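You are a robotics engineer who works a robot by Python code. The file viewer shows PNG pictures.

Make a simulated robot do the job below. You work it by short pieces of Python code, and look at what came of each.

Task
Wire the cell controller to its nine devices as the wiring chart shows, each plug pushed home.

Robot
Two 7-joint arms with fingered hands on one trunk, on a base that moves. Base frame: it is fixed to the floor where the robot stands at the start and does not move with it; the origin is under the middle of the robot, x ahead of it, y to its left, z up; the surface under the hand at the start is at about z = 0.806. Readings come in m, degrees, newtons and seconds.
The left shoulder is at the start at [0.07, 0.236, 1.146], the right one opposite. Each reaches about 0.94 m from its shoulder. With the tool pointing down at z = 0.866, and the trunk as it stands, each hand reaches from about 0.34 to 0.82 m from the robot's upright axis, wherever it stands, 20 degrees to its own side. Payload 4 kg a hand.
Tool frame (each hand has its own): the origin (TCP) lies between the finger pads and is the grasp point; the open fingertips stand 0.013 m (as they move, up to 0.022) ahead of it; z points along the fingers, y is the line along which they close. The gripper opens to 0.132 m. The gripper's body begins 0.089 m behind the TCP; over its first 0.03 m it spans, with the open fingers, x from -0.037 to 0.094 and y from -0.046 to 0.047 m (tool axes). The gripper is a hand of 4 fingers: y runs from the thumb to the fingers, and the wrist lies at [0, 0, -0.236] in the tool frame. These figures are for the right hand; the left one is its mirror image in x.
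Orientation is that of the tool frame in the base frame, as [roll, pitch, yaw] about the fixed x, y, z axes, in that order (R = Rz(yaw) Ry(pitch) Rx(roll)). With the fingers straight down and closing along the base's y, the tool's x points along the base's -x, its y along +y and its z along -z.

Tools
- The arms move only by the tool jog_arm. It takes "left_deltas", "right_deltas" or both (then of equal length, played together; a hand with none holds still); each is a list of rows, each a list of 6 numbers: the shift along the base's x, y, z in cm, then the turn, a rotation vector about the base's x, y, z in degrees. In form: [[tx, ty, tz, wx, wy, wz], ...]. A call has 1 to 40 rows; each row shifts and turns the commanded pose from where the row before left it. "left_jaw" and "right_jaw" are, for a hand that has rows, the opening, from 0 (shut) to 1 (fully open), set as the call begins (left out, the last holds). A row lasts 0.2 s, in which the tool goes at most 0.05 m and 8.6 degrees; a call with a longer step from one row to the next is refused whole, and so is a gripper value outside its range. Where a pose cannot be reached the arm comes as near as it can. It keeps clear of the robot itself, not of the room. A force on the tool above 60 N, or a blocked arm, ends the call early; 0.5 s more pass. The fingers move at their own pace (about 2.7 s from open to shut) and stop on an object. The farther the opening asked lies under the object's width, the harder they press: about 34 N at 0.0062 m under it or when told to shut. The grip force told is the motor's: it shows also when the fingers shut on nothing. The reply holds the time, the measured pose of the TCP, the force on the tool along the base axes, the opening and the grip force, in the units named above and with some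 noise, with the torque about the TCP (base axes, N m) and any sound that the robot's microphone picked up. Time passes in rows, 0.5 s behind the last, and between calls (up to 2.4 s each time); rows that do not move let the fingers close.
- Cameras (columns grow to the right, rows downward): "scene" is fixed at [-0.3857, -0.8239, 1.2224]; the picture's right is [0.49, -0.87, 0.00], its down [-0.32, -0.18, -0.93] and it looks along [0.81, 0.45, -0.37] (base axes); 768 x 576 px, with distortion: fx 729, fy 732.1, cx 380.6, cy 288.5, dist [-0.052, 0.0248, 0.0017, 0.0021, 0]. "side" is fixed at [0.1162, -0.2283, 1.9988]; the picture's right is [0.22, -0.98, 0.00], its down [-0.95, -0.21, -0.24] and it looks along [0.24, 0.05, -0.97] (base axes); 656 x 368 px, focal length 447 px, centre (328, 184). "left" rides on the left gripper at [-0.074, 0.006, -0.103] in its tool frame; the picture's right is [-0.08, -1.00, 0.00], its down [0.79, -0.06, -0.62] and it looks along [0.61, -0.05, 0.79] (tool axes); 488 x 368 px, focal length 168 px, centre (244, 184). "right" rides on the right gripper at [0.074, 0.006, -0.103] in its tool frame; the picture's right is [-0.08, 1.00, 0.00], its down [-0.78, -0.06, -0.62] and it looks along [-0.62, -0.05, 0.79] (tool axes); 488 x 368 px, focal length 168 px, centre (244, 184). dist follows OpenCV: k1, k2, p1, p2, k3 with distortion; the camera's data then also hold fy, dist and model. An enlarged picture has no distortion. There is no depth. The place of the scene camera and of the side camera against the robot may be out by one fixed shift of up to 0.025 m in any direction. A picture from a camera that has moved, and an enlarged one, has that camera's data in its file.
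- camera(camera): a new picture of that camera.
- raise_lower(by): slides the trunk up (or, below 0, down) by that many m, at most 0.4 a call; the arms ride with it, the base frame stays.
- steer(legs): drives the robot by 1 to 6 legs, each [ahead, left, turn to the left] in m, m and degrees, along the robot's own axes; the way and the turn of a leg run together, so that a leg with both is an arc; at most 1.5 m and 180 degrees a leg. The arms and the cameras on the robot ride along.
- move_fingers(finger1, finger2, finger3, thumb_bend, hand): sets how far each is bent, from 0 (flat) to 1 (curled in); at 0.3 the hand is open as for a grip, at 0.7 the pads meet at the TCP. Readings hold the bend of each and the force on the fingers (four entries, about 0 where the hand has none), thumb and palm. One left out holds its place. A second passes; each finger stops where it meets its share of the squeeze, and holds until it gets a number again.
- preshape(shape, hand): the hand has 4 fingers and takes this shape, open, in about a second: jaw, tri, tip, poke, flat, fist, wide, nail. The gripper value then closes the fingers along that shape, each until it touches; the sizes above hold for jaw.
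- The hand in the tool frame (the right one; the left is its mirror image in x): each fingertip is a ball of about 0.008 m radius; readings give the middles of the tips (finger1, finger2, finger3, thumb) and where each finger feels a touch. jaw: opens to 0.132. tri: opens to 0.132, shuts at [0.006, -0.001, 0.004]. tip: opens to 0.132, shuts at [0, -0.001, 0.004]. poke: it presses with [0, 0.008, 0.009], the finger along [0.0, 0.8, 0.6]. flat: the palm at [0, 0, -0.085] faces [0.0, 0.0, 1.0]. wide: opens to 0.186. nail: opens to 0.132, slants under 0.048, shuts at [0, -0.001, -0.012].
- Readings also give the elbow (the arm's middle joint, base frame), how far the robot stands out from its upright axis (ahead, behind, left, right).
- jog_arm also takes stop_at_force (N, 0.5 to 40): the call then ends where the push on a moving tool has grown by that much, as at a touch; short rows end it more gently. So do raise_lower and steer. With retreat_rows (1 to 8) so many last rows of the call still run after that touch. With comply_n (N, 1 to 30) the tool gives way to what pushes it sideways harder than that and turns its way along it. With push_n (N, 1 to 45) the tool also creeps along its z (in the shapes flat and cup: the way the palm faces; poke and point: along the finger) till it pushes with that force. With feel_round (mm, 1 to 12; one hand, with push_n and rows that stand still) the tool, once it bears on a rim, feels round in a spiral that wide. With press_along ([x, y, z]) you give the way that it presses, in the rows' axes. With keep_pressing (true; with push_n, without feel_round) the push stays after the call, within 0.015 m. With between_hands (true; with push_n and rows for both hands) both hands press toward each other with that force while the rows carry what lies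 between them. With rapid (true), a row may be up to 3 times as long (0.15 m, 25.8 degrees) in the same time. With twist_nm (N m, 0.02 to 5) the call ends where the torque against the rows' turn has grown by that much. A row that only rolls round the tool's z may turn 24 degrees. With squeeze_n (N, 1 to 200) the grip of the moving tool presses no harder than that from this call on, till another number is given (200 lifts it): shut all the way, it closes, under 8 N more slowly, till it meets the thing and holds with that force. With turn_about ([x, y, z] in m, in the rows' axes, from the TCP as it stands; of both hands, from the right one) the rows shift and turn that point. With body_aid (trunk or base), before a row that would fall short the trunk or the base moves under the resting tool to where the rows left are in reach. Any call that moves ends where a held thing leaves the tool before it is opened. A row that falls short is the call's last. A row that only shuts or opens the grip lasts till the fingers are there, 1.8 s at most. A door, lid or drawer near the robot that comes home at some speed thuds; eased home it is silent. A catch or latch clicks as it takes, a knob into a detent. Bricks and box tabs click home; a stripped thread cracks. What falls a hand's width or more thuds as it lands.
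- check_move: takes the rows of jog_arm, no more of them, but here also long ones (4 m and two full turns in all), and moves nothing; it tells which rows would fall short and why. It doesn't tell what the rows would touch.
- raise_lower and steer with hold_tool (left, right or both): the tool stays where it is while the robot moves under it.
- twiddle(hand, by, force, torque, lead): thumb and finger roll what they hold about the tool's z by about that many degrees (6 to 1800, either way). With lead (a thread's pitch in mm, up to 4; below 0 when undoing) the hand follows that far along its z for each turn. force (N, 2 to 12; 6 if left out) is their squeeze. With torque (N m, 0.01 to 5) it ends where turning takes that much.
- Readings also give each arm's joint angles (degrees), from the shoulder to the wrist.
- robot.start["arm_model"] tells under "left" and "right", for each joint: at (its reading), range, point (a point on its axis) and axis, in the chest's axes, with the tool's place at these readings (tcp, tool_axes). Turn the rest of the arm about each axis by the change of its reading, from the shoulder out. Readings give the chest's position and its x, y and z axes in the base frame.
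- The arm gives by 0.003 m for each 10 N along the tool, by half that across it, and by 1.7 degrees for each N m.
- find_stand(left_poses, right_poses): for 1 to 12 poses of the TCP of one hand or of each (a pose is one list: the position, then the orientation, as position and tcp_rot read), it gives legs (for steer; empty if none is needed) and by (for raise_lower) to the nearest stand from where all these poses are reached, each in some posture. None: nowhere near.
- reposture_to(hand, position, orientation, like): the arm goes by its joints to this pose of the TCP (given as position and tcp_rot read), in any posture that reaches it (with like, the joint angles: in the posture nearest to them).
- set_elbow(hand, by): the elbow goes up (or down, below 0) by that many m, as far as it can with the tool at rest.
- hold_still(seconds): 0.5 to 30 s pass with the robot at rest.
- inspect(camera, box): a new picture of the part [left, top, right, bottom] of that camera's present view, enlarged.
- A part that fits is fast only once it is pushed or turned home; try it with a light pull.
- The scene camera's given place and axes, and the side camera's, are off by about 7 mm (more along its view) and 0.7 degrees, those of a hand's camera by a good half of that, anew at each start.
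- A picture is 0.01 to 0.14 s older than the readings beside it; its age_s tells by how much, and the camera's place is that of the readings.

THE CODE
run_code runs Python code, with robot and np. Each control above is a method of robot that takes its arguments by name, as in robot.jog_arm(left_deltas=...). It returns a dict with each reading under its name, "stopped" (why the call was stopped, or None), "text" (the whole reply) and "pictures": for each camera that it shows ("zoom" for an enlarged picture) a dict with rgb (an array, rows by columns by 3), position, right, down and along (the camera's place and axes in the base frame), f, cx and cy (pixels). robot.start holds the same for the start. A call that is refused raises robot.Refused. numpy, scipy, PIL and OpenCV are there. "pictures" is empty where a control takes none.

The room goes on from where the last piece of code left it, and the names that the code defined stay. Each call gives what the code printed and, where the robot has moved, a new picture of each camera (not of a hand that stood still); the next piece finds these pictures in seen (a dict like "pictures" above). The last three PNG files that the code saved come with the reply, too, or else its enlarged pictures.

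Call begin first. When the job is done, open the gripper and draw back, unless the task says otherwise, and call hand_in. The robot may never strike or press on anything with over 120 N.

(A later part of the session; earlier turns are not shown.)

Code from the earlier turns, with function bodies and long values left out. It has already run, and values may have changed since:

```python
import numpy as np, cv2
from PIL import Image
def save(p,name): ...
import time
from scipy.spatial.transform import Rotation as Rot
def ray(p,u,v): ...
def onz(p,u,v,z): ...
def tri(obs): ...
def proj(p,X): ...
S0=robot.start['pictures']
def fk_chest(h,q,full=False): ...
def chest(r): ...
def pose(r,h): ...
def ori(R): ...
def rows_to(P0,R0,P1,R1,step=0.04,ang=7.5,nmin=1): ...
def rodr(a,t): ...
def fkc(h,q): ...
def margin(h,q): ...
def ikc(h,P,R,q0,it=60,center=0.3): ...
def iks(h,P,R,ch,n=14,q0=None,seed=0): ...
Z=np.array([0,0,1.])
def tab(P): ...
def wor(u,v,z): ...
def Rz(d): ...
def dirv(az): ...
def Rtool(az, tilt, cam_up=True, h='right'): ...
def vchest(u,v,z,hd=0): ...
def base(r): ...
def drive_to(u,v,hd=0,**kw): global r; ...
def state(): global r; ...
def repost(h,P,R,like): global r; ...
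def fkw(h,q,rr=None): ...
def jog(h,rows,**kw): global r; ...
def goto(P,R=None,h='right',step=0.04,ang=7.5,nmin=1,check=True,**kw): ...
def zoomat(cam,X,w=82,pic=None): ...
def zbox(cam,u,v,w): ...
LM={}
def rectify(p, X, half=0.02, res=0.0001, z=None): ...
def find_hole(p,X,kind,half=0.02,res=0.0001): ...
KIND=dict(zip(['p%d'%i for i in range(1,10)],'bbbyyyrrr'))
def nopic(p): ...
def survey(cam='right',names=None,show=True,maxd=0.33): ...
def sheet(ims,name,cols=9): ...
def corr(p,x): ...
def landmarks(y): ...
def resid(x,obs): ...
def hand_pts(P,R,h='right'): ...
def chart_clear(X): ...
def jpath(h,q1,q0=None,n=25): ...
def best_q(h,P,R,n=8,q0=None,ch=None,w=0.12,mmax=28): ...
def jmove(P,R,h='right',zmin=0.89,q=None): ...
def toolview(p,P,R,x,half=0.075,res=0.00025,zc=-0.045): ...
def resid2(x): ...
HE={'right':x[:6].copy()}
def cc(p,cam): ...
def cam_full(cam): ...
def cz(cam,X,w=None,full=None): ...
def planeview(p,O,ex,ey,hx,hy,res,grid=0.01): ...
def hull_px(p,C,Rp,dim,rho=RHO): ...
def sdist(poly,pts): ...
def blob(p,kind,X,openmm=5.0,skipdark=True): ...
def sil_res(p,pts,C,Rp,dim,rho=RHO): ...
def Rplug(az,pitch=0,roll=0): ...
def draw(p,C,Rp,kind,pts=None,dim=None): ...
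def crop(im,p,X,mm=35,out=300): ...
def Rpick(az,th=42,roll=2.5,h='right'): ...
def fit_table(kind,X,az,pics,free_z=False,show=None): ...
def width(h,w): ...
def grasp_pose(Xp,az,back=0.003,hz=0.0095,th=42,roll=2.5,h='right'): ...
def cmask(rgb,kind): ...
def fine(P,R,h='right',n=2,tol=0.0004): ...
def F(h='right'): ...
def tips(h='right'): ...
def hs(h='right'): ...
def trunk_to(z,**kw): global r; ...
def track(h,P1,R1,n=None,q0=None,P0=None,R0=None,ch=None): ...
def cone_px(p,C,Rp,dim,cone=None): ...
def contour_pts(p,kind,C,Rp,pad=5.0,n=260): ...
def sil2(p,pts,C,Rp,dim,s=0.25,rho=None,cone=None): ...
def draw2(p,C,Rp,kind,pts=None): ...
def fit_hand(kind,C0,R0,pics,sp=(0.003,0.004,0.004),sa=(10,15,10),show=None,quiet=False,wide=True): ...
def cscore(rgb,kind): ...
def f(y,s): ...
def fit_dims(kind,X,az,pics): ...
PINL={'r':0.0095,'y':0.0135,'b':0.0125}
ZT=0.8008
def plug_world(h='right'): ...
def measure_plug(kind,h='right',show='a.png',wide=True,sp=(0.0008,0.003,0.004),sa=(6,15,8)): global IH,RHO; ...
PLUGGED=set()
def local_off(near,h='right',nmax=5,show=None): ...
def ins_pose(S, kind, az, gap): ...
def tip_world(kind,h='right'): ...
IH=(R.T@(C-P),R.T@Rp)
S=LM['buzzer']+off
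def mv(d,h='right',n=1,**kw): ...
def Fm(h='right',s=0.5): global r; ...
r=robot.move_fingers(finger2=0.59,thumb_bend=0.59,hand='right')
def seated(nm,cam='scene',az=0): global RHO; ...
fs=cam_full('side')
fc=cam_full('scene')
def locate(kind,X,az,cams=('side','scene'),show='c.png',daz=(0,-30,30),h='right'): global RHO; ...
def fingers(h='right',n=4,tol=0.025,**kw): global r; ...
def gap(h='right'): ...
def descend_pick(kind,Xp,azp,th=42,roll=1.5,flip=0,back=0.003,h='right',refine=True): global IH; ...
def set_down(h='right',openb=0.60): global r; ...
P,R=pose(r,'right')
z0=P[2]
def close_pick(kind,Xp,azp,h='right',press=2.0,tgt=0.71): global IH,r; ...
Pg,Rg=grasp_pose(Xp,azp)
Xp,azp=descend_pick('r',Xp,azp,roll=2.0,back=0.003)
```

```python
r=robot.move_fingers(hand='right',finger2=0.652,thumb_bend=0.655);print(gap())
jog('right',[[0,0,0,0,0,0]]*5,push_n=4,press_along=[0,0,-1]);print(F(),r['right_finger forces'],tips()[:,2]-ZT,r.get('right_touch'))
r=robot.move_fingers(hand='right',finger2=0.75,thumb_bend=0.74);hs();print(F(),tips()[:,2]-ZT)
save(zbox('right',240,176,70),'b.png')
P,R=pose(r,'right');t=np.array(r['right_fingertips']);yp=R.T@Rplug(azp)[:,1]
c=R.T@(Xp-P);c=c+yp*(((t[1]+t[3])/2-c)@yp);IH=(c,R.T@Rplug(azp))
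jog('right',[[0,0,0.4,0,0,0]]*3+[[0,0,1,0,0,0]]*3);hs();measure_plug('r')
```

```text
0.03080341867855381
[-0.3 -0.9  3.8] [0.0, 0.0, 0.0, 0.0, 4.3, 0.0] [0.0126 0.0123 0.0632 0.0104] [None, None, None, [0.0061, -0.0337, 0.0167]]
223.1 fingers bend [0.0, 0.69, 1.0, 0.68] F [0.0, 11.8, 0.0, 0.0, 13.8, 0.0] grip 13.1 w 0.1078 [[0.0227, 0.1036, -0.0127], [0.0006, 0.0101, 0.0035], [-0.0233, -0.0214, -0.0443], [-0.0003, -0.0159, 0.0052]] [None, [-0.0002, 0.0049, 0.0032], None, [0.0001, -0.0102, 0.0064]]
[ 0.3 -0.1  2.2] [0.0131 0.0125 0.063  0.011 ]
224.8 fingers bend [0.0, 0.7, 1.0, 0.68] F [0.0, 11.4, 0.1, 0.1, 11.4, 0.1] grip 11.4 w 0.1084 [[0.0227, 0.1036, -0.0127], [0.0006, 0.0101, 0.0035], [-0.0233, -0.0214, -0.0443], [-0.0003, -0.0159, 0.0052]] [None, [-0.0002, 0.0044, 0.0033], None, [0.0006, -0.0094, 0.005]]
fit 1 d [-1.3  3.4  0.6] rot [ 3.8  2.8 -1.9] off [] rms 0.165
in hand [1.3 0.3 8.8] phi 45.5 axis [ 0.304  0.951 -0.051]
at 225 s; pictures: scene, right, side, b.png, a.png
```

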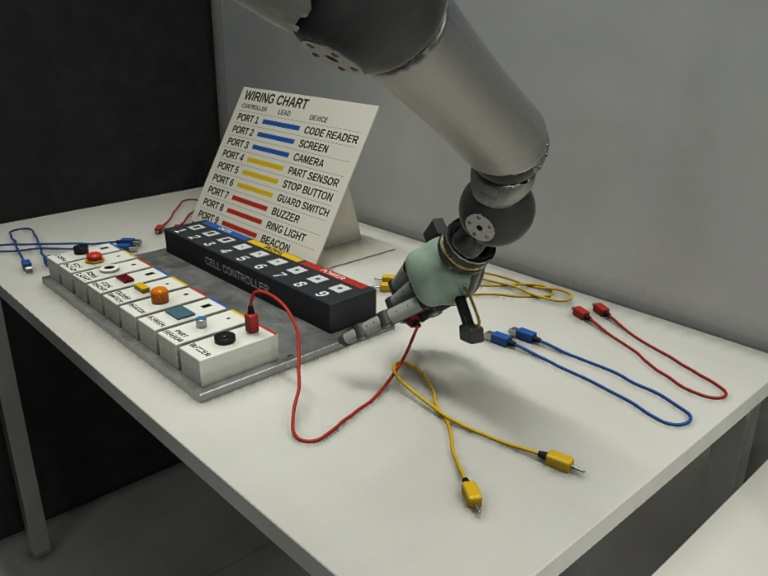

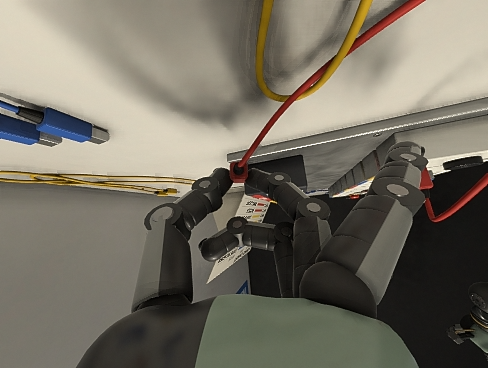

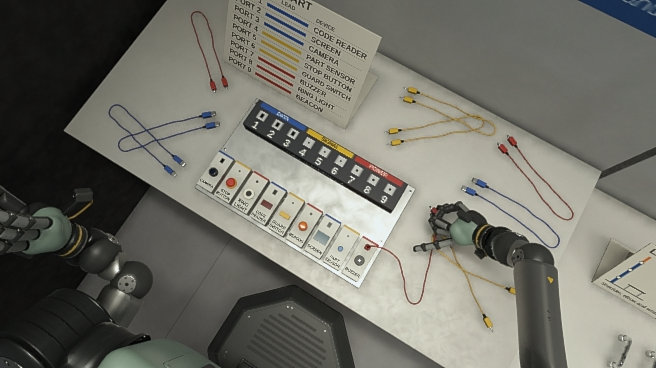

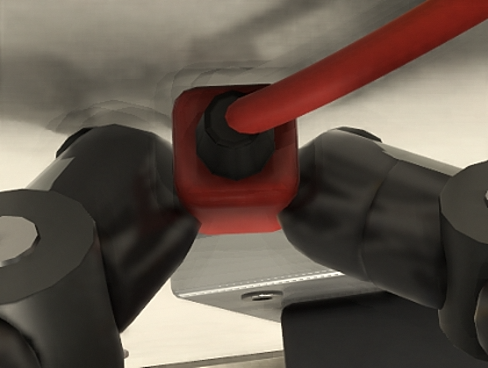

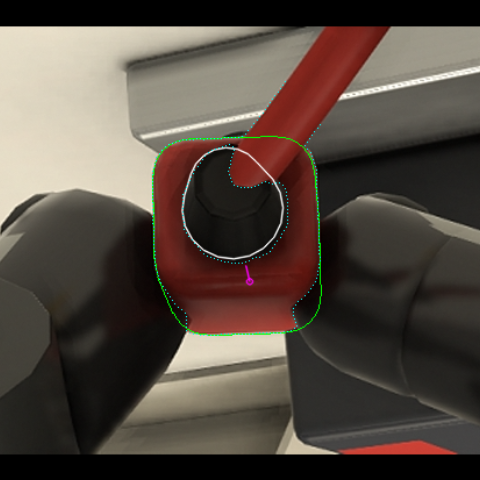

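```python
def camtool(p,rr,h='right'):
    P,R=pose(rr,h);return R.T@(p['position']-P),R.T@np.c_[p['right'],p['down'],p['along']]
rr=robot.camera(camera='right');print(rr.keys())
print(camtool(rr['pictures']['right'],r))
print(camtool(S0['right'],robot.start))
for i in range(3):
    state();p=robot.camera(camera='right')['pictures']['right'];print(camtool(p,r)[0],r['right_position'],r['right_tcp_rot'])
    mv(0.002*Z);p=robot.camera(camera='right')['pictures']['right'];print(camtool(p,r)[0],r['right_position'],r['right_tcp_rot'],list(r['pictures'].keys()))
```

```text
dict_keys(['stopped', 'text', 'taken', 'pictures'])
(array([ 0.0737,  0.0077, -0.1037]), array([[-0.0777, -0.7834, -0.6167],
       [ 0.997 , -0.0614, -0.0478],
       [-0.0004, -0.6186,  0.7857]]))
(array([ 0.0745,  0.0071, -0.1032]), array([[-0.0783, -0.7844, -0.6153],
       [ 0.997 , -0.0612, -0.0491],
       [ 0.0009, -0.6172,  0.7868]]))
[ 0.0736  0.0076 -0.1038] [0.3862, -0.4446, 0.8578] [177.4, 41.7, -125.7]
[ 0.0741  0.0052 -0.1025] [0.3856, -0.4434, 0.8592] [177.4, 41.6, -125.8] []
[ 0.0741  0.0052 -0.1025] [0.3856, -0.4436, 0.8593] [177.4, 41.6, -125.8]
[ 0.0732  0.0057 -0.1038] [0.3857, -0.4447, 0.8608] [177.3, 41.6, -125.8] []
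[ 0.0732  0.0055 -0.1039] [0.3862, -0.4443, 0.8608] [177.4, 41.7, -125.8]
[ 0.0747  0.0068 -0.103 ] [0.3861, -0.444, 0.864] [177.3, 41.6, -125.7] []
at 228 s; pictures: scene, right, side
```

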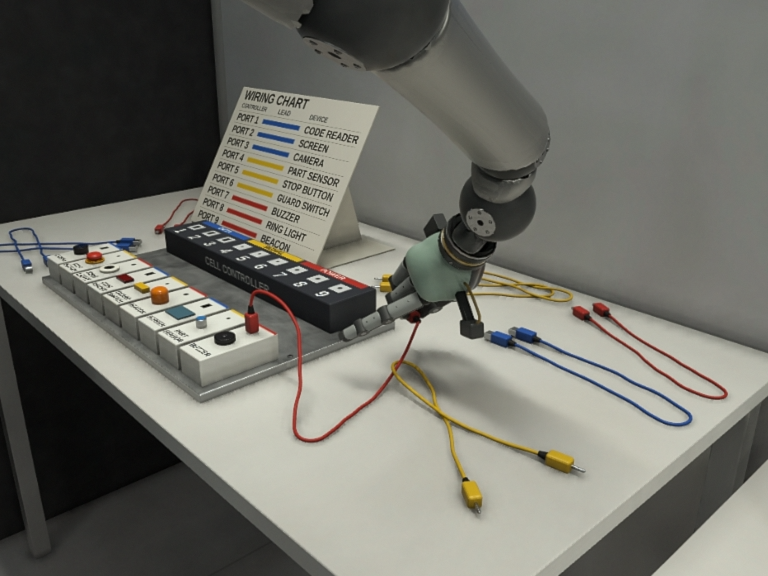

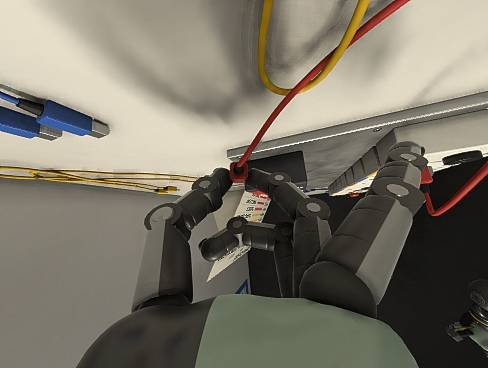

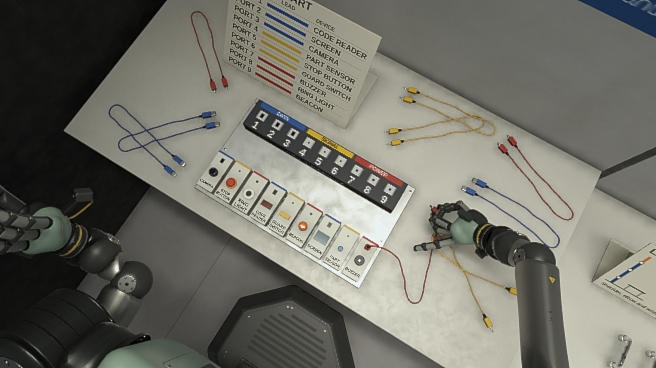

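```python
MOUNT={'right':(np.array([0.0740,0.0062,-0.1033]),Rot.from_matrix(np.array([[-0.078,-0.7839,-0.616],[0.997,-0.0613,-0.0484],[0.0002,-0.6179,0.7863]])).as_matrix())}
def cc(p,cam):
    if cam in MOUNT:
        P,R=pose(r,cam);p=dict(p);p['position']=P+R@MOUNT[cam][0];p['right'],p['down'],p['along']=(R@MOUNT[cam][1]).T
    return corr(p,HE[cam])
measure_plug('r',wide=False)
P,R=pose(r,'right')
goto(wor(0.48,-0.28,0.96),R,step=0.02)
fingers(finger1=0.6);hs()
trunk_to(1.33,hold_tool='right');drive_to(-0.13,-0.02,hold_tool='right')
Pi,Ri=ins_pose(LM['p7'],'r',0,0.09);Pi=Pi+wor(-0.03,-0.10,0)
for P_,R_,q_,e_ in track('right',Pi,Ri)[::2]: print(q_.round(),round(e_,4),hand_pts(P_,R_)[:,2].min().round(3))
```

```text
fit 1 d [-1.3 -1.5 -0.3] rot [-0.2  0.5 -0.4] off [] rms 0.157
in hand [ 2.5 -1.2  8.1] phi 45.0 axis [ 0.31   0.949 -0.06 ]
231.9 fingers bend [0.59, 0.7, 1.0, 0.68] F [0.0, 11.3, 0.1, 0.0, 11.2, 0.0] grip 11.1 w 0.033 [[0.0229, 0.0258, 0.0063], [0.0006, 0.0101, 0.0035], [-0.0233, -0.0214, -0.0443], [-0.0003, -0.0159, 0.0052]] [None, [-0.0004, 0.0058, 0.0033], None, [0.0002, -0.0087, 0.0054]]
trunk 1.3319 None
base [-0.1277 -0.0182  0.    ] -0.8000000000000007 None
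[ 72.  54. -83.  79. -57.  22. -55.] 0.0 0.945
[ 78.  53. -89.  85. -58.  14. -62.] 0.0 0.935
[ 82.  51. -92.  91. -59.   4. -69.] 0.0 0.93
[ 84.  49. -94.  97. -61.  -6. -76.] 0.0 0.931
[ 85.  46. -96. 102. -62. -16. -83.] 0.0 0.932
[ 86.  43. -99. 107. -63. -27. -90.] 0.0 0.935
[  85.   40. -100.  111.  -64.  -39.  -98.] 0.0 0.944
[  83.   39. -101.  114.  -63.  -51. -109.] 0.0 0.958
at 238 s; pictures: scene, right, left, side, a.png
```

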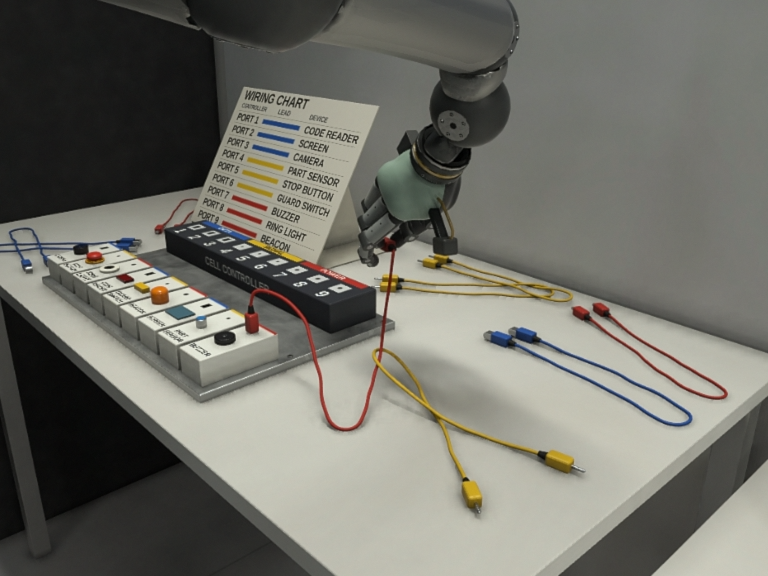

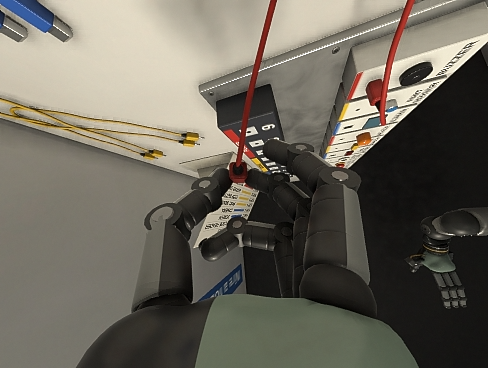

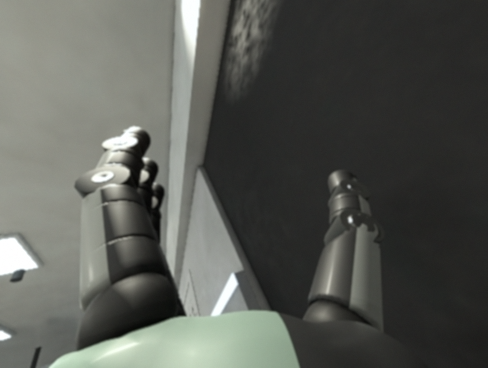

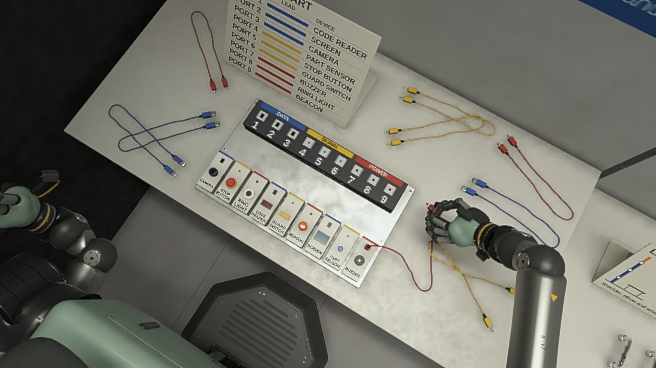

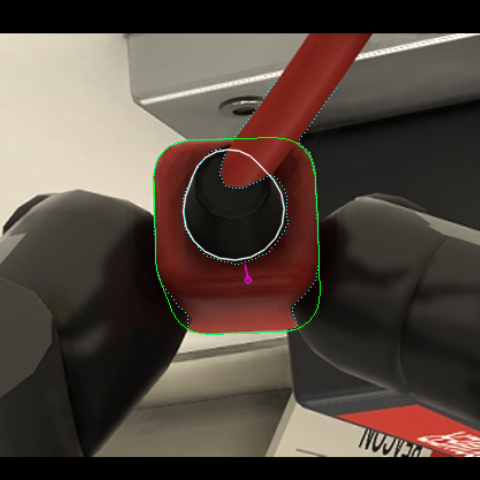

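```python
Pi,Ri=ins_pose(LM['p7'],'r',0,0.07);Pi=Pi+wor(-0.02,-0.12,0)
goto(Pi,Ri,ang=5);state();print(r['right_joint angles']);hs()
measure_plug('r')
Pi,Ri=ins_pose(LM['p7'],'r',0,0.03)
goto(Pi,Ri,step=0.02);state();print(r['right_joint angles'],tab(r['right_elbow']))
measure_plug('r',show='b.png',wide=False);off=local_off('p7')
```

```text
[81.7, 41.7, -107.1, 114.5, -48.3, -56.6, -126.5]
243.8 fingers bend [0.59, 0.7, 1.0, 0.68] F [0.0, 11.3, 0.1, 0.1, 11.3, 0.0] grip 11.8 w 0.0325 [[0.0229, 0.0258, 0.0063], [0.0006, 0.0101, 0.0035], [-0.0233, -0.0214, -0.0443], [-0.0003, -0.0159, 0.0052]] [None, [0.0004, 0.0048, 0.003], None, [-0.0002, -0.0097, 0.0051]]
fit 1 d [-0.3 -0.4 -0.1] rot [ 0.5 -0.2 -0. ] off [] rms 0.16
in hand [ 2.8 -1.5  8. ] phi 45.2 axis [-0.    -0.002 -1.   ]
[75.3, 21.1, -104.1, 97.9, -52.0, -59.2, -121.4] [ 0.2601 -0.358   1.2416]
fit 1 d [-0.2 -0.   0. ] rot [ 0.1 -0.  -0.1] off [] rms 0.16
in hand [ 2.9 -1.5  7.8] phi 45.2 axis [ 0.003  0.007 -1.   ]
offset [-0.8 -0.9 -0.7] ['p5', 'p4', 'p3', 'p2'] rms 0.06
at 247 s; pictures: scene, right, side, a.png, b.png
```

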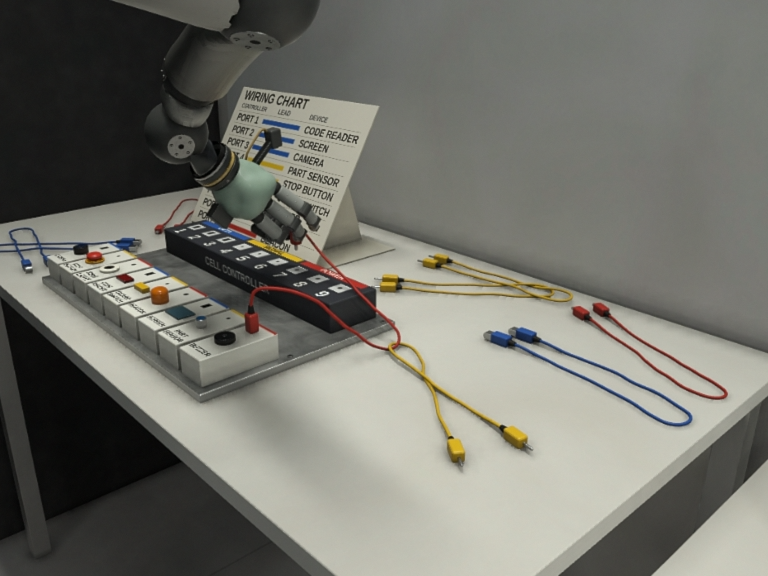

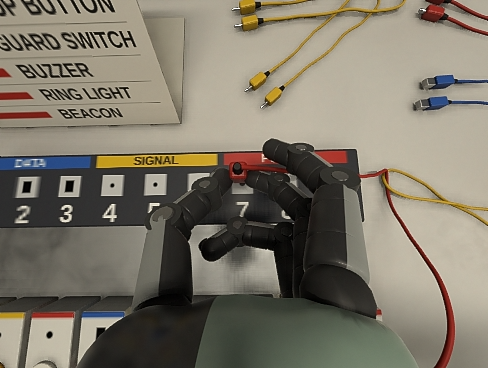

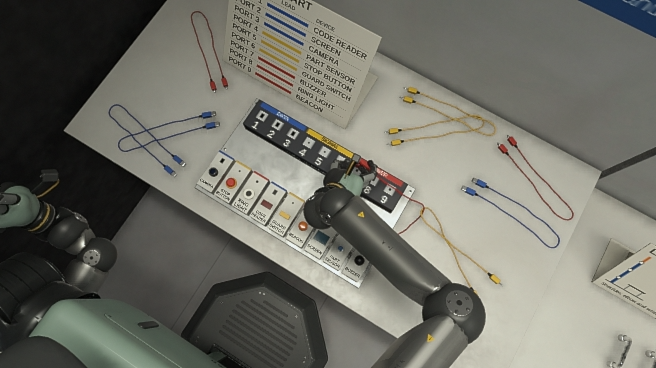

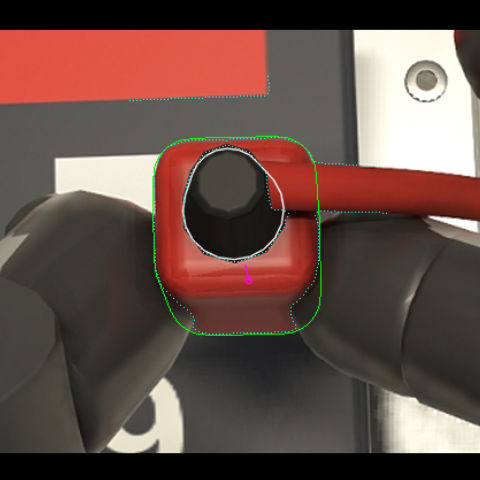

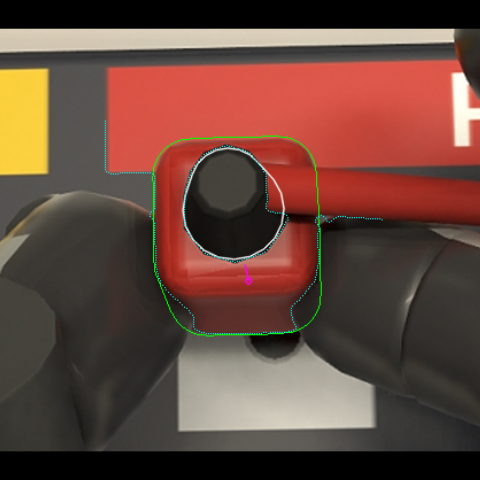

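```python
def align(nm,az=0,gapz=0.004,h='right',it=3,show='a.png'):
    global S,off,r
    kind=KIND[nm]
    for i in range(it+1):
        state();measure_plug(kind,h,wide=False,show=show,sp=(0.0002,0.003,0.004))
        o=local_off(nm,h)
        if o is not None: off=o
        S=LM[nm]+off;Pi,Ri=ins_pose(S,kind,az,gapz);P,R=pose(r,h)
        e=tab(tip_world(kind,h)-S)*1000;ang=np.linalg.norm(Rot.from_matrix(Ri@R.T).as_rotvec(degrees=True))
        print('  tip-socket',e.round(1),'angle %.1f'%ang)
        if (np.hypot(e[0],e[1])<0.45 and abs(e[2]-gapz*1000)<2 and ang<1.2) or i==it: break
        goto(Pi,Ri,h,step=0.012,check=False,stop_at_force=5)
        if r['stopped']: raise RuntimeError('touched')
    return e
def push(nm,h='right',fmax=19,step=0.002,z0=None):
    global r
    kind=KIND[nm];F0=Fm(h);depth=-(tab(tip_world(kind,h)-S)[2]);snap=False
    for i in range(20):
        mv(-step*Z,h,stop_at_force=9);snap='snap' in r['text'];f_=Fm(h)-F0;snap=snap or 'snap' in r['text']
        d=-(tab(tip_world(kind,h)-S)[2])*1000
        print('  d %.1f'%d,f_.round(1),r[h+'_finger forces'],'gap %.1f'%(gap(h)*1000))
        if snap: print('SNAP');return True
        if d<1.5 and f_[2]>5: print('MISSED?');return False
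        if f_[2]>fmax or d>PINL[kind]*1000+6: print('LIMIT');return False
    return False
align('p7')
C,Rp=plug_world();z=cz('scene',C);save(draw2(z,C-off,Rp,'r'),'b.png')
ok=push('p7');save(zbox('right',240,176,60),'c.png')
```

```text
fit 1 d [-0. -0.  0.] rot [-0.1  0.  -0. ] off [] rms 0.161
in hand [ 2.9 -1.6  7.8] phi 45.2 axis [ 0.003  0.007 -1.   ]
offset [-0.8 -0.8 -0.8] ['p5', 'p4', 'p3', 'p2'] rms 0.04
  tip-socket [ 1.2  2.1 30.5] angle 0.5
fit 1 d [ 0.  -0.  -0.1] rot [-0.1  0.5 -0. ] off [] rms 0.169
in hand [ 3.  -1.6  7.9] phi 44.7 axis [ 0.006  0.002 -1.   ]
offset [ 0.7  0.2 -0.1] ['p6', 'p5', 'p4', 'p3'] rms 0.05
  tip-socket [ 1.  -1.4  3.9] angle 0.5
fit 1 d [0. 0. 0.] rot [ 0.1 -0.1 -0. ] off [] rms 0.167
in hand [ 2.9 -1.6  7.8] phi 44.7 axis [-0.001 -0.005 -1.   ]
offset [ 0.  -1.2 -0. ] ['p6', 'p5', 'p4', 'p3'] rms 0.07
  tip-socket [-0.8 -1.   4.2] angle 0.5
fit 1 d [ 0. -0. -0.] rot [-0.  -0.1  0.1] off [] rms 0.167
in hand [ 2.9 -1.6  7.9] phi 44.8 axis [ 0.003  0.001 -1.   ]
offset [-0.1 -1.   1.2] ['p6', 'p5', 'p4', 'p3', 'code'] rms 0.08
  tip-socket [-0.4  0.9  4.4] angle 0.4
  d -1.9 [0.4 0.2 0.2] [0.1, 11.3, 0.0, 0.0, 11.3, 0.0] gap 10.1
  d -0.5 [0.4 0.4 0.2] [0.0, 11.3, 0.1, 0.1, 11.3, 0.0] gap 10.1
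  d 2.6 [0.5 0.8 1.8] [0.0, 11.5, 0.0, 0.0, 11.4, 0.1] gap 10.1
  d 3.8 [0.2 0.8 4.5] [0.1, 11.8, 0.0, 0.0, 11.9, 0.0] gap 10.1
  d 5.6 [-0.8  0.2  6.3] [0.0, 12.7, 0.0, 0.0, 12.4, 0.0] gap 10.1
  d 6.0 [-0.6  0.3  7.1] [0.1, 12.9, 0.1, 0.0, 12.5, 0.0] gap 10.1
  d 7.1 [-1.4  0.4  9.9] [0.1, 14.5, 0.0, 0.0, 13.1, 0.1] gap 10.1
  d 7.6 [-2.   0.2 12. ] [0.0, 15.2, 0.1, 0.1, 13.5, 0.0] gap 10.3
  d 10.1 [-1.3  0.6 10.7] [0.0, 14.9, 0.0, 0.0, 14.1, 0.1] gap 8.9
>> heard: snap
  d 11.0 [-0.9 -0.  12.7] [0.0, 15.5, 0.1, 0.0, 13.8, 0.1] gap 8.9
SNAP
at 263 s; pictures: scene, right, side, a.png, b.png, c.png
```

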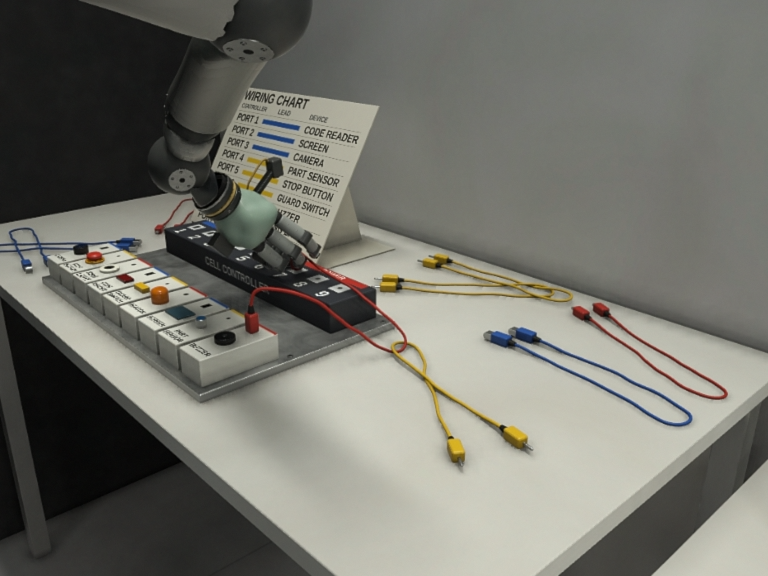

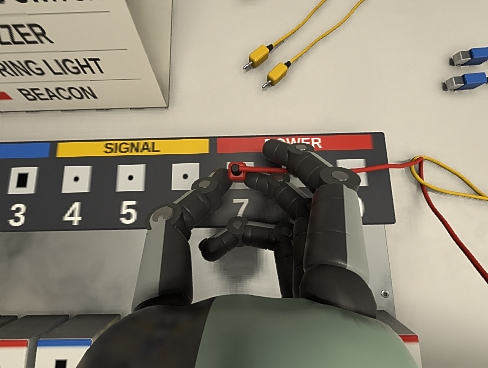

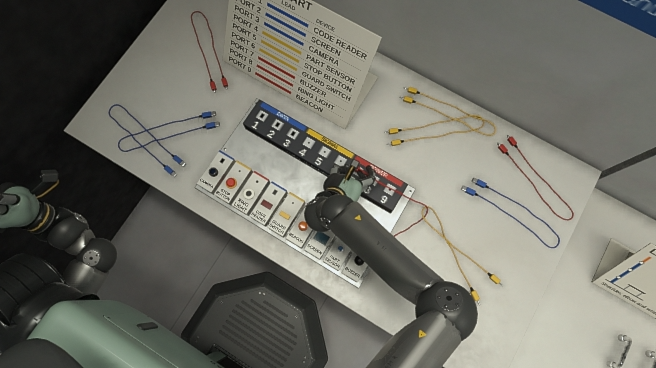

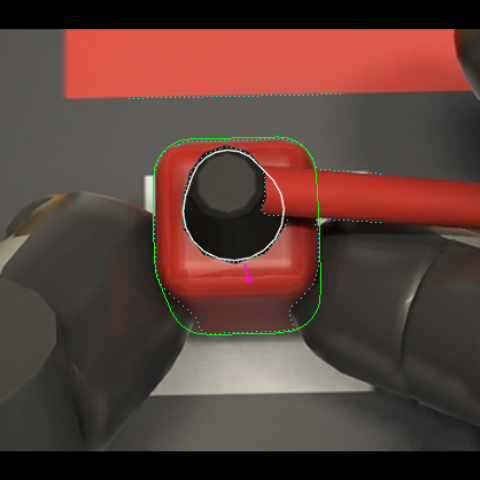

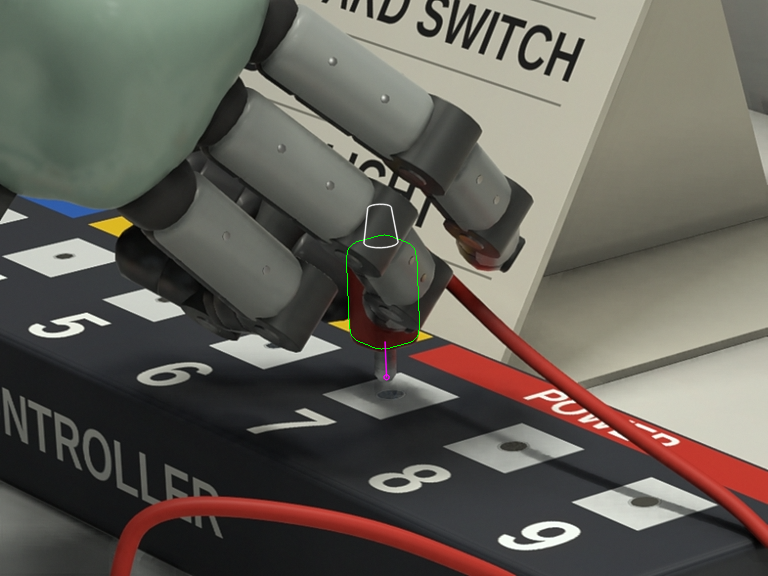

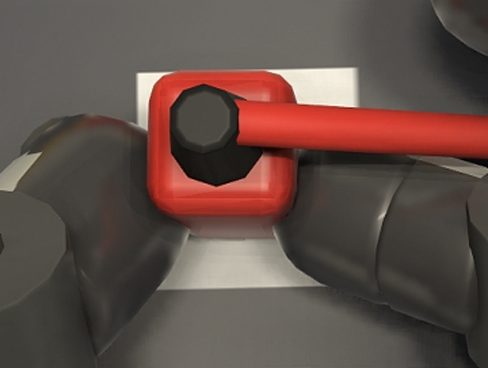

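```python
def release(nm,h='right',ob=0.61):
    global r
    mv(0.003*Z,h)
    r=robot.move_fingers(hand=h,finger2=ob,thumb_bend=ob+0.02);print('gap',round(gap(h),4),r[h+'_finger forces'])
    P,R=pose(r,h)
    mv(-0.03*R[:,2],h,n=4,stop_at_force=4);print(F(h),r['stopped'])
    if r['stopped']: raise RuntimeError('snag')
    mv(-0.03*R[:,2]+0.05*Z,h,n=4,stop_at_force=4);print(F(h),r['stopped'])
    PLUGGED.add(nm)
release('p7');save(seated('p7'),'a.png');print(r['right_joint angles'])
```

```text
gap 0.0436 [0.0, 0.1, 0.0, 0.0, 5.5, 0.0]
[-1.1  0.6  0. ] None
[ 0.2  0.2 -0.2] None
[75.2, 20.7, -94.8, 108.0, -80.3, -60.9, -99.7]
at 270 s; pictures: scene, right, side, a.png
```

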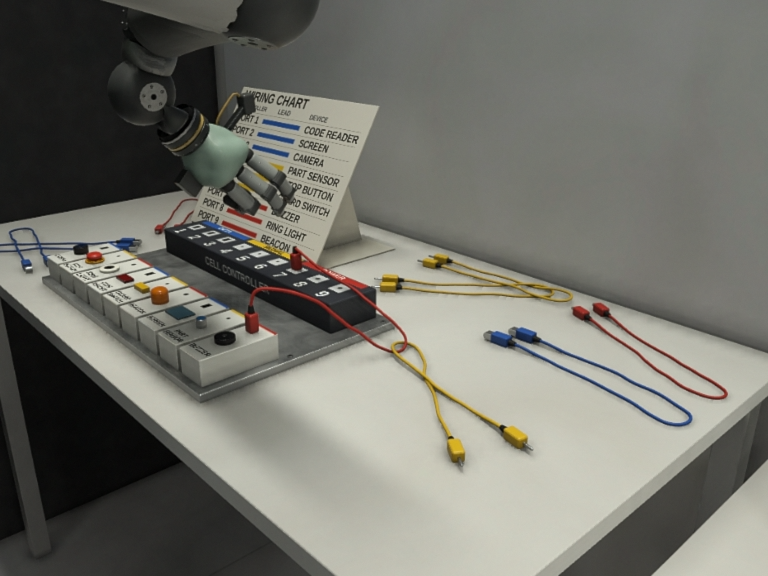

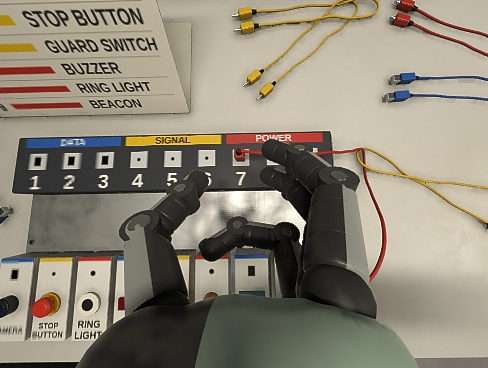

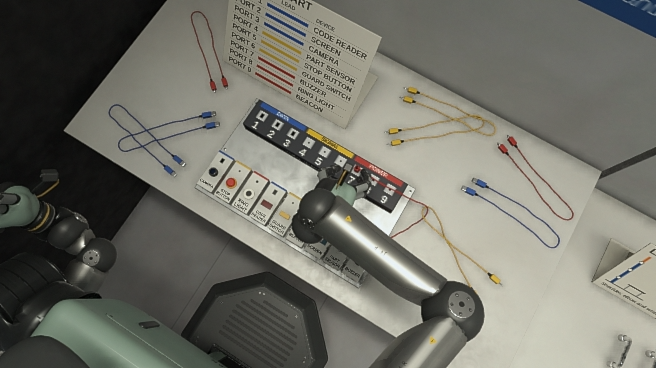

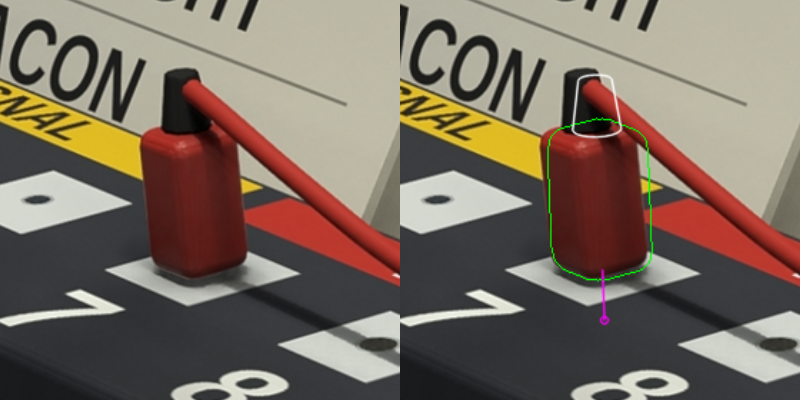

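```python
def ht(h='right'): t=r[h+'_fingertips'];print(r[h+'_bend'],r[h+'_finger forces'],'f2',t[1],'th',t[3],r.get(h+'_touch'))
ht()
for b in (0.63,0.63,0.66,0.64,0.62,0.60,0.55,0.63):
    r=robot.move_fingers(hand='right',thumb_bend=b);print(b,end=' ');ht()
r=robot.move_fingers(hand='right',finger2=0.75,thumb_bend=0.75);ht()
r=robot.move_fingers(hand='right',finger2=0.62,thumb_bend=0.62);ht()
state();ht()
```

```text
[0.6, 0.61, 1.0, 0.55] [0.0, 0.0, 0.0, 0.0, 0.0, 0.1] f2 [-0.0001, 0.0235, 0.0045] th [-0.0004, -0.0369, 0.0038] None
0.63 [0.6, 0.61, 1.0, 0.63] [0.0, 0.1, 0.0, 0.0, 0.1, 0.1] f2 [-0.0001, 0.0235, 0.0045] th [-0.0001, -0.0217, 0.0037] None
0.63 [0.6, 0.61, 1.0, 0.63] [0.0, 0.1, 0.0, 0.0, 0.0, 0.0] f2 [-0.0001, 0.0235, 0.0045] th [-0.0001, -0.0217, 0.0037] None
0.66 [0.6, 0.61, 1.0, 0.66] [0.1, 0.0, 0.0, 0.1, 0.0, 0.0] f2 [-0.0001, 0.0235, 0.0045] th [0.0006, -0.0174, 0.0037] None
0.64 [0.6, 0.61, 1.0, 0.65] [0.1, 0.1, 0.1, 0.0, 0.1, 0.0] f2 [-0.0001, 0.0235, 0.0045] th [-0.001, -0.0194, 0.0037] None
0.62 [0.6, 0.61, 1.0, 0.63] [0.1, 0.0, 0.1, 0.0, 0.1, 0.0] f2 [-0.0001, 0.0235, 0.0045] th [0.0001, -0.0225, 0.0044] None
0.6 [0.6, 0.61, 1.0, 0.61] [0.0, 0.0, 0.1, 0.0, 0.1, 0.0] f2 [-0.0001, 0.0235, 0.0045] th [-0.0003, -0.026, 0.004] None
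0.55 [0.6, 0.61, 1.0, 0.56] [0.0, 0.1, 0.0, 0.0, 0.1, 0.0] f2 [-0.0001, 0.0235, 0.0045] th [-0.0003, -0.034, 0.0042] None
0.63 [0.6, 0.61, 1.0, 0.63] [0.0, 0.0, 0.0, 0.0, 0.0, 0.0] f2 [-0.0001, 0.0235, 0.0045] th [-0.0007, -0.022, 0.0039] None
[0.6, 0.71, 1.0, 0.72] [0.0, 0.0, 0.0, 0.0, 0.0, 0.0] f2 [-0.0001, 0.0079, 0.0029] th [-0.0004, -0.0043, 0.001] None
[0.6, 0.62, 1.0, 0.63] [0.0, 0.0, 0.0, 0.1, 0.0, 0.1] f2 [-0.0002, 0.0209, 0.0058] th [0.0006, -0.0232, 0.0038] None
[0.6, 0.62, 1.0, 0.62] [0.1, 0.0, 0.0, 0.1, 0.0, 0.0] f2 [-0.0002, 0.0209, 0.0058] th [0.0006, -0.0232, 0.0038] None
at 280 s; pictures: scene, right, side
```

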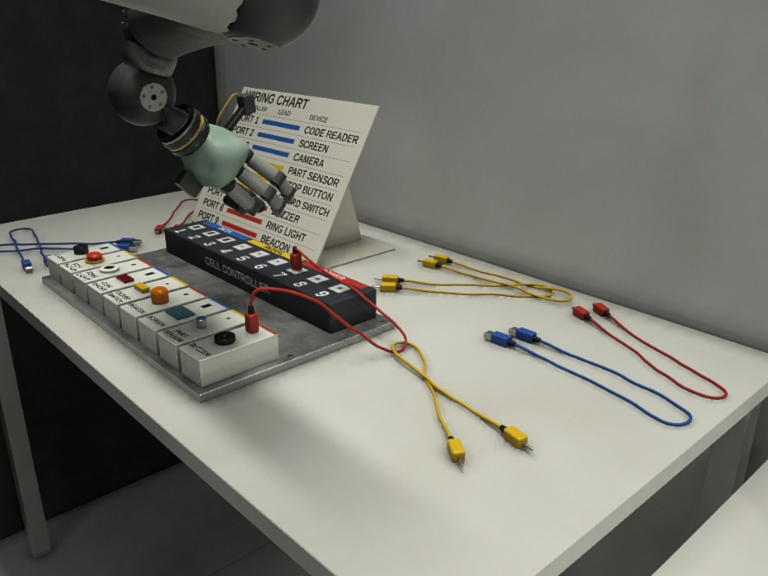

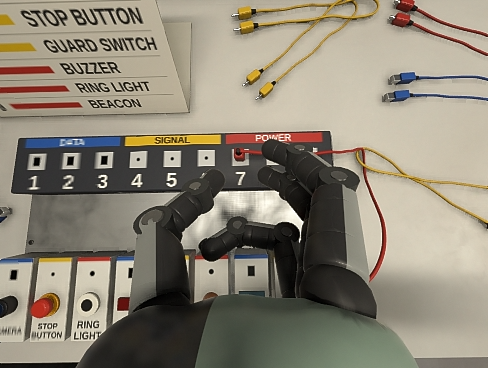

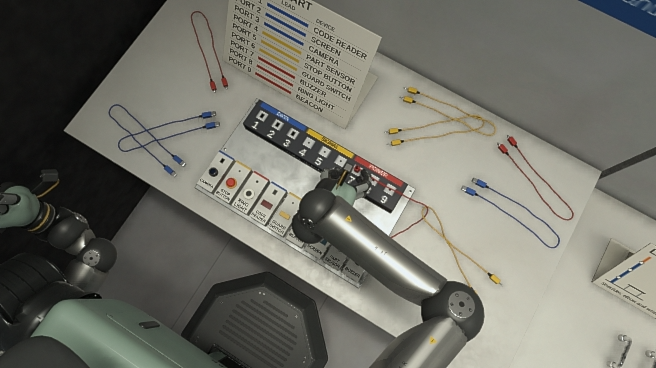

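```python
fs=cam_full('side')
save(zbox('side',165,130,170),'a.png')
LP={}
ims=[]
for nm,kind,uv,az in [('bA1','b',(207,114),-60),('bA2','b',(211,125),-60),('bB1','b',(179,161),-105),('bB2','b',(169,171),-105),('rA1','r',(214,86),-135),('rA2','r',(225,82),-135)]:
    LP[nm]=locate(kind,onz(fs,*uv,0.81),az,cams=('side',),show='t.png');ims.append(np.array(Image.open('t.png')))
sheet(ims,'b.png')
print('chart foot',[tab(onz(fs,*uv,ZT)) for uv in [(221,62),(345,128),(381,79)]],'top',tab(tri([(fc,380,106),(fs,381,37)])[0]),tab(onz(fc,244,87,1.05)))
print('plate',[tab(onz(fs,*uv,ZT+0.01)) for uv in [(195,187),(250,98),(413,187),(359,287)]])
```

```text
plug b 1 [0.4332 0.389  0.8078] -49.9 rms 0.214
plug b 1 [0.4118 0.3614 0.8078] -45.9 rms 0.187
plug b 1 [0.2816 0.3813 0.8079] -96.3 rms 0.169
plug b 1 [0.2446 0.3848 0.8079] -99.4 rms 0.178
plug r 1 [0.5166 0.4253 0.8079] -129.7 rms 0.179
plug r 1 [0.5434 0.4028 0.8079] -129.9 rms 0.169
chart foot [array([0.5945, 0.4527, 0.8008]), array([0.6049, 0.0324, 0.8008]), array([0.7912, 0.0197, 0.8008])] top [0.7515 0.0313 1.0653] [0.8298 0.5763 1.05  ]
plate [array([0.242 , 0.2945, 0.8108]), array([0.5394, 0.3113, 0.8108]), array([ 0.5495, -0.2157,  0.8108]), array([ 0.2428, -0.2228,  0.8108])]
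at 280 s; pictures: a.png, t.png, b.png
```

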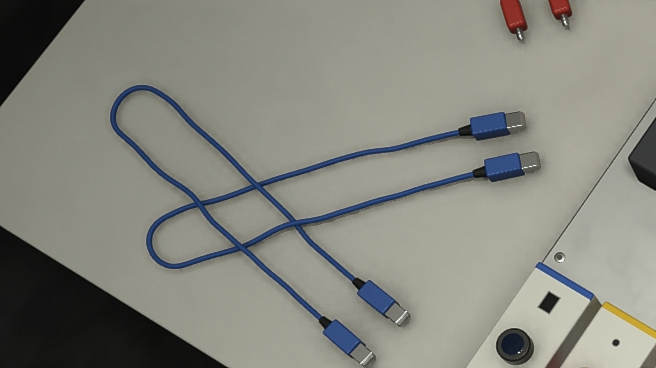

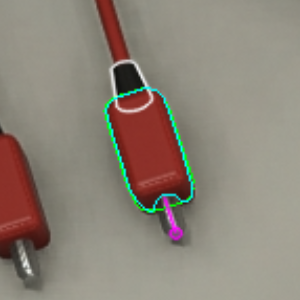

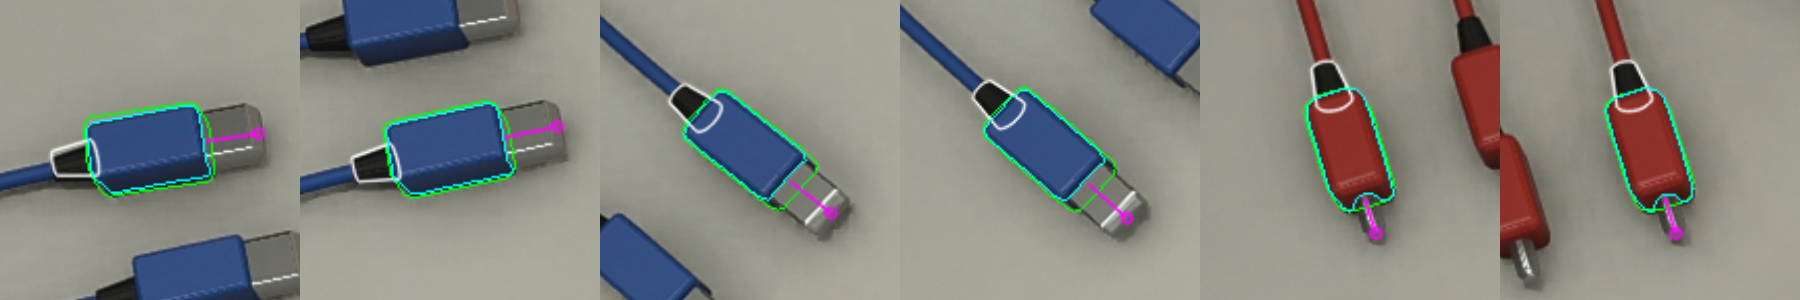

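```python
save(zbox('side',143,139,60),'a.png');save(zbox('side',462,120,100),'b.png');save(zbox('scene',500,285,150),'c.png')
```

```text
at 280 s; pictures: a.png, b.png, c.png
```

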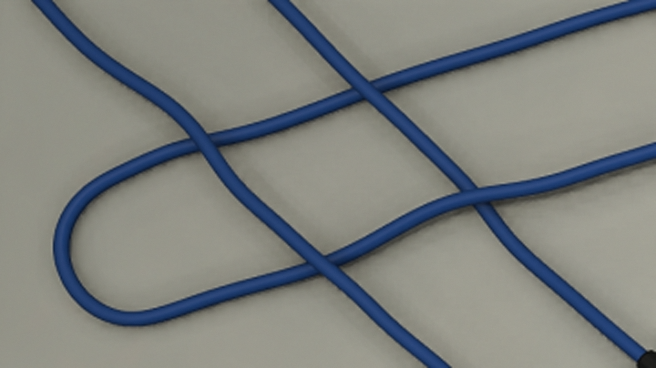

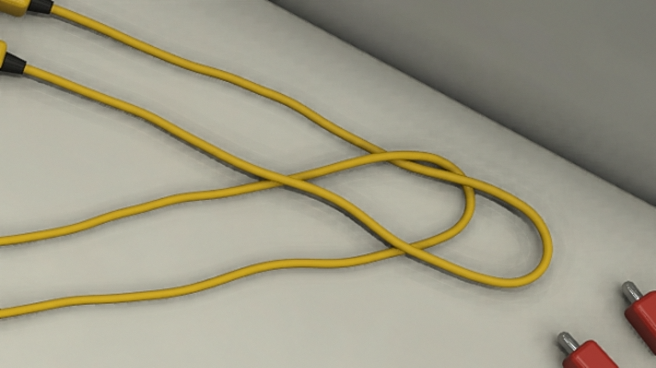

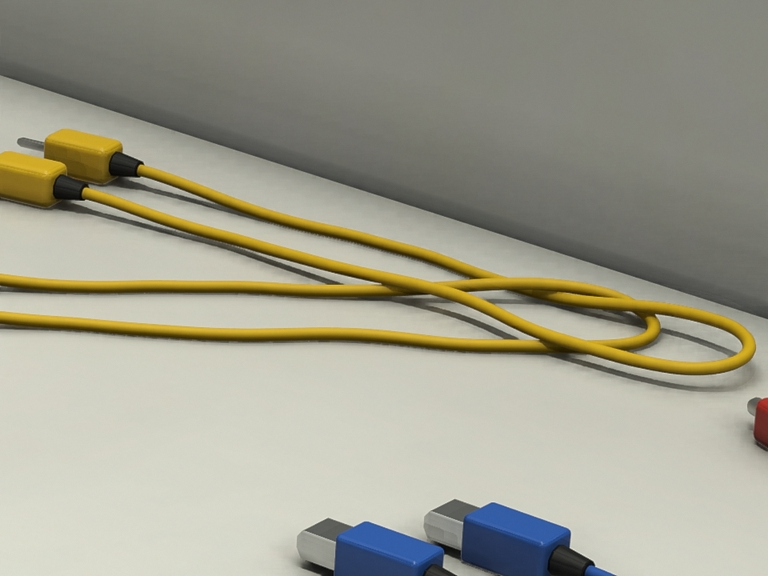

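```python
def scan(P,R,stands,seeds,h='right',top=8):
    out=[]
    for st in stands:
        c,C=vchest(*st)
        for sd in seeds:
            q,e,pts=ikc(h,C.T@(P-c),C.T@R,sd,it=32)
            if e<0.002 and (q[1]>3 or q[0]>40): out.append((round(margin(h,q)),st,q.round()))
    out.sort(key=lambda o:-o[0])
    seen_=[]
    for o in out:
        if any(o[1]==s[1] and np.abs(o[2]-s[2]).max()<30 for s in seen_): continue
        seen_.append(o)
    for o in seen_[:top]: print(o)
    return seen_
SEEDS=[np.array(s,float) for s in ([60,40,-90,80,-30,-40,30],[20,15,-20,90,0,-70,0],[60,30,-90,70,-40,30,-30],[70,10,-110,80,40,-60,-30])]
Pg,Rg=grasp_pose(*LP['bA1'])
t0=time.time()
res=scan(Pg,Rg,[(u,v,z,hd) for u in(-0.2,-0.08) for v in(0.15,0.3) for z in(1.3,1.42) for hd in(0,25,50)],SEEDS);print(time.time()-t0)
Pg,Rg=grasp_pose(*LP['bB1'])
res=scan(Pg,Rg,[(u,v,z,hd) for u in(-0.2,-0.08) for v in(0.15,0.3) for z in(1.3,1.42) for hd in(0,25,50)],SEEDS)
print('ins')
res=scan(LM['p1']+0.02*Z,Rtool(90,47),[(u,v,z,hd) for u in(-0.2,-0.08) for v in(0.15,0.3) for z in(1.3,1.42) for hd in(0,25,50)],SEEDS+[np.array([45,57,-59,64,-54,36,112.]),np.array([45,57,-59,64,-54,36,-150.])])
```

```text
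(27, (-0.2, 0.15, 1.42, 50), array([ 42.,   6., -48.,  29.,  -6., -85.,  45.]))
(22, (-0.2, 0.3, 1.42, 25), array([ 45.,  -1., -66.,  32., -26., -80.,  59.]))
(21, (-0.2, 0.3, 1.42, 50), array([ 21.,  27., -34.,  66., -43., -94.,  75.]))
(21, (-0.2, 0.3, 1.42, 50), array([ 21.,  24., -50.,  64.,  51., -94.,  -4.]))
(20, (-0.2, 0.3, 1.42, 50), array([ 18.,  28., -39.,  71.,  -5., -95.,  43.]))
(16, (-0.08, 0.3, 1.42, 25), array([ 31.,   4., -62.,  60., -33., -99.,  71.]))
(16, (-0.08, 0.3, 1.42, 25), array([ 31.,   5., -76.,  61.,  25., -99.,  24.]))
(15, (-0.08, 0.15, 1.42, 50), array([  32.,    6.,  -44.,   49.,  -36., -100.,   79.]))
2.1473541259765625
(10, (-0.08, 0.3, 1.3, 50), array([  87.,   11., -136.,   96.,  -74.,   23., -135.]))
(9, (-0.08, 0.3, 1.42, 50), array([  68.,    6., -135.,   70.,  -75.,   17., -146.]))
(5, (-0.2, 0.3, 1.3, 50), array([  88.,   16., -142.,   81.,  -77.,   25., -155.]))
(2, (-0.2, 0.3, 1.42, 50), array([  69.,    7., -145.,   53.,  -73.,   26., -164.]))
ins
(49, (-0.2, 0.15, 1.42, 50), array([  6.,  63., -29.,  68., -35.,  23., 123.]))
(49, (-0.2, 0.3, 1.42, 50), array([-17.,  71., -20.,  64., -26.,  41., 123.]))
(41, (-0.08, 0.3, 1.42, 25), array([ 18.,  58., -44.,  79., -43.,  18., 114.]))
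(39, (-0.08, 0.3, 1.3, 25), array([ 18.,  71., -37.,  98., -45.,  17., 129.]))
(37, (-0.08, 0.15, 1.42, 25), array([ 26.,  42., -44.,  77., -47.,   2., 116.]))
(37, (-0.08, 0.15, 1.42, 50), array([-17.,  71., -26.,  95., -13.,  11., 135.]))
(33, (-0.2, 0.15, 1.42, 25), array([ 51.,  30., -63.,  35., -51.,  23., 107.]))
(33, (-0.2, 0.3, 1.42, 25), array([ 49.,  44., -69.,  38., -51.,  36., 104.]))
at 280 s; pictures: none, as the robot has not moved
```

```python
mv(0.04*Z,n=2)
trunk_to(1.42)
drive_to(-0.24,0.05)
for q in ([-45,10,10,135,40,0,0],[-38,10,5,95,0,0,0],[-25,9,0,55,0,0,0],[-14,8,0,22,0,0,0]):
    P,R,pts=fkw('left',q);X=np.array([tab(x) for x in hand_pts(P,R,'left')]);print(tab(P),'maxU %.2f maxV %.2f'%(X[:,0].max(),X[:,1].max()),tab(pts[3]))
    repost('left',P,R,q)
print(r['stands out'])
```

```text
trunk 1.4209 None
base [-0.2436  0.0454  0.    ] 0.6999999999999993 None
[0.1298 0.553  1.1855] maxU 0.14 maxV 0.58 [-0.3905  0.3476  1.1583]
None [-45.3, 9.1, 10.9, 135.2, 38.8, 0.5, 0.1] [0.131  0.5534 1.1857]
[0.1272 0.3933 0.791 ] maxU 0.18 maxV 0.43 [-0.3587  0.3439  1.1323]
None [-38.5, 10.5, 4.1, 95.3, 1.2, 0.2, 0.5] [0.1276 0.3924 0.7912]
[-0.0139  0.3955  0.5713] maxU 0.08 maxV 0.43 [-0.2868  0.3375  1.0978]
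None [-25.1, 9.0, 0.4, 55.0, -0.4, 0.6, -0.1] [-0.0146  0.3958  0.5714]
[-0.1691  0.4097  0.4925] maxU -0.06 maxV 0.44 [-0.2229  0.3319  1.0807]
None [-14.1, 8.0, 0.0, 22.2, -0.1, 0.1, -0.1] [-0.1689  0.408   0.4929]
[0.613, 0.288, 0.392, 0.377]
at 293 s; pictures: scene, right, left, side
```

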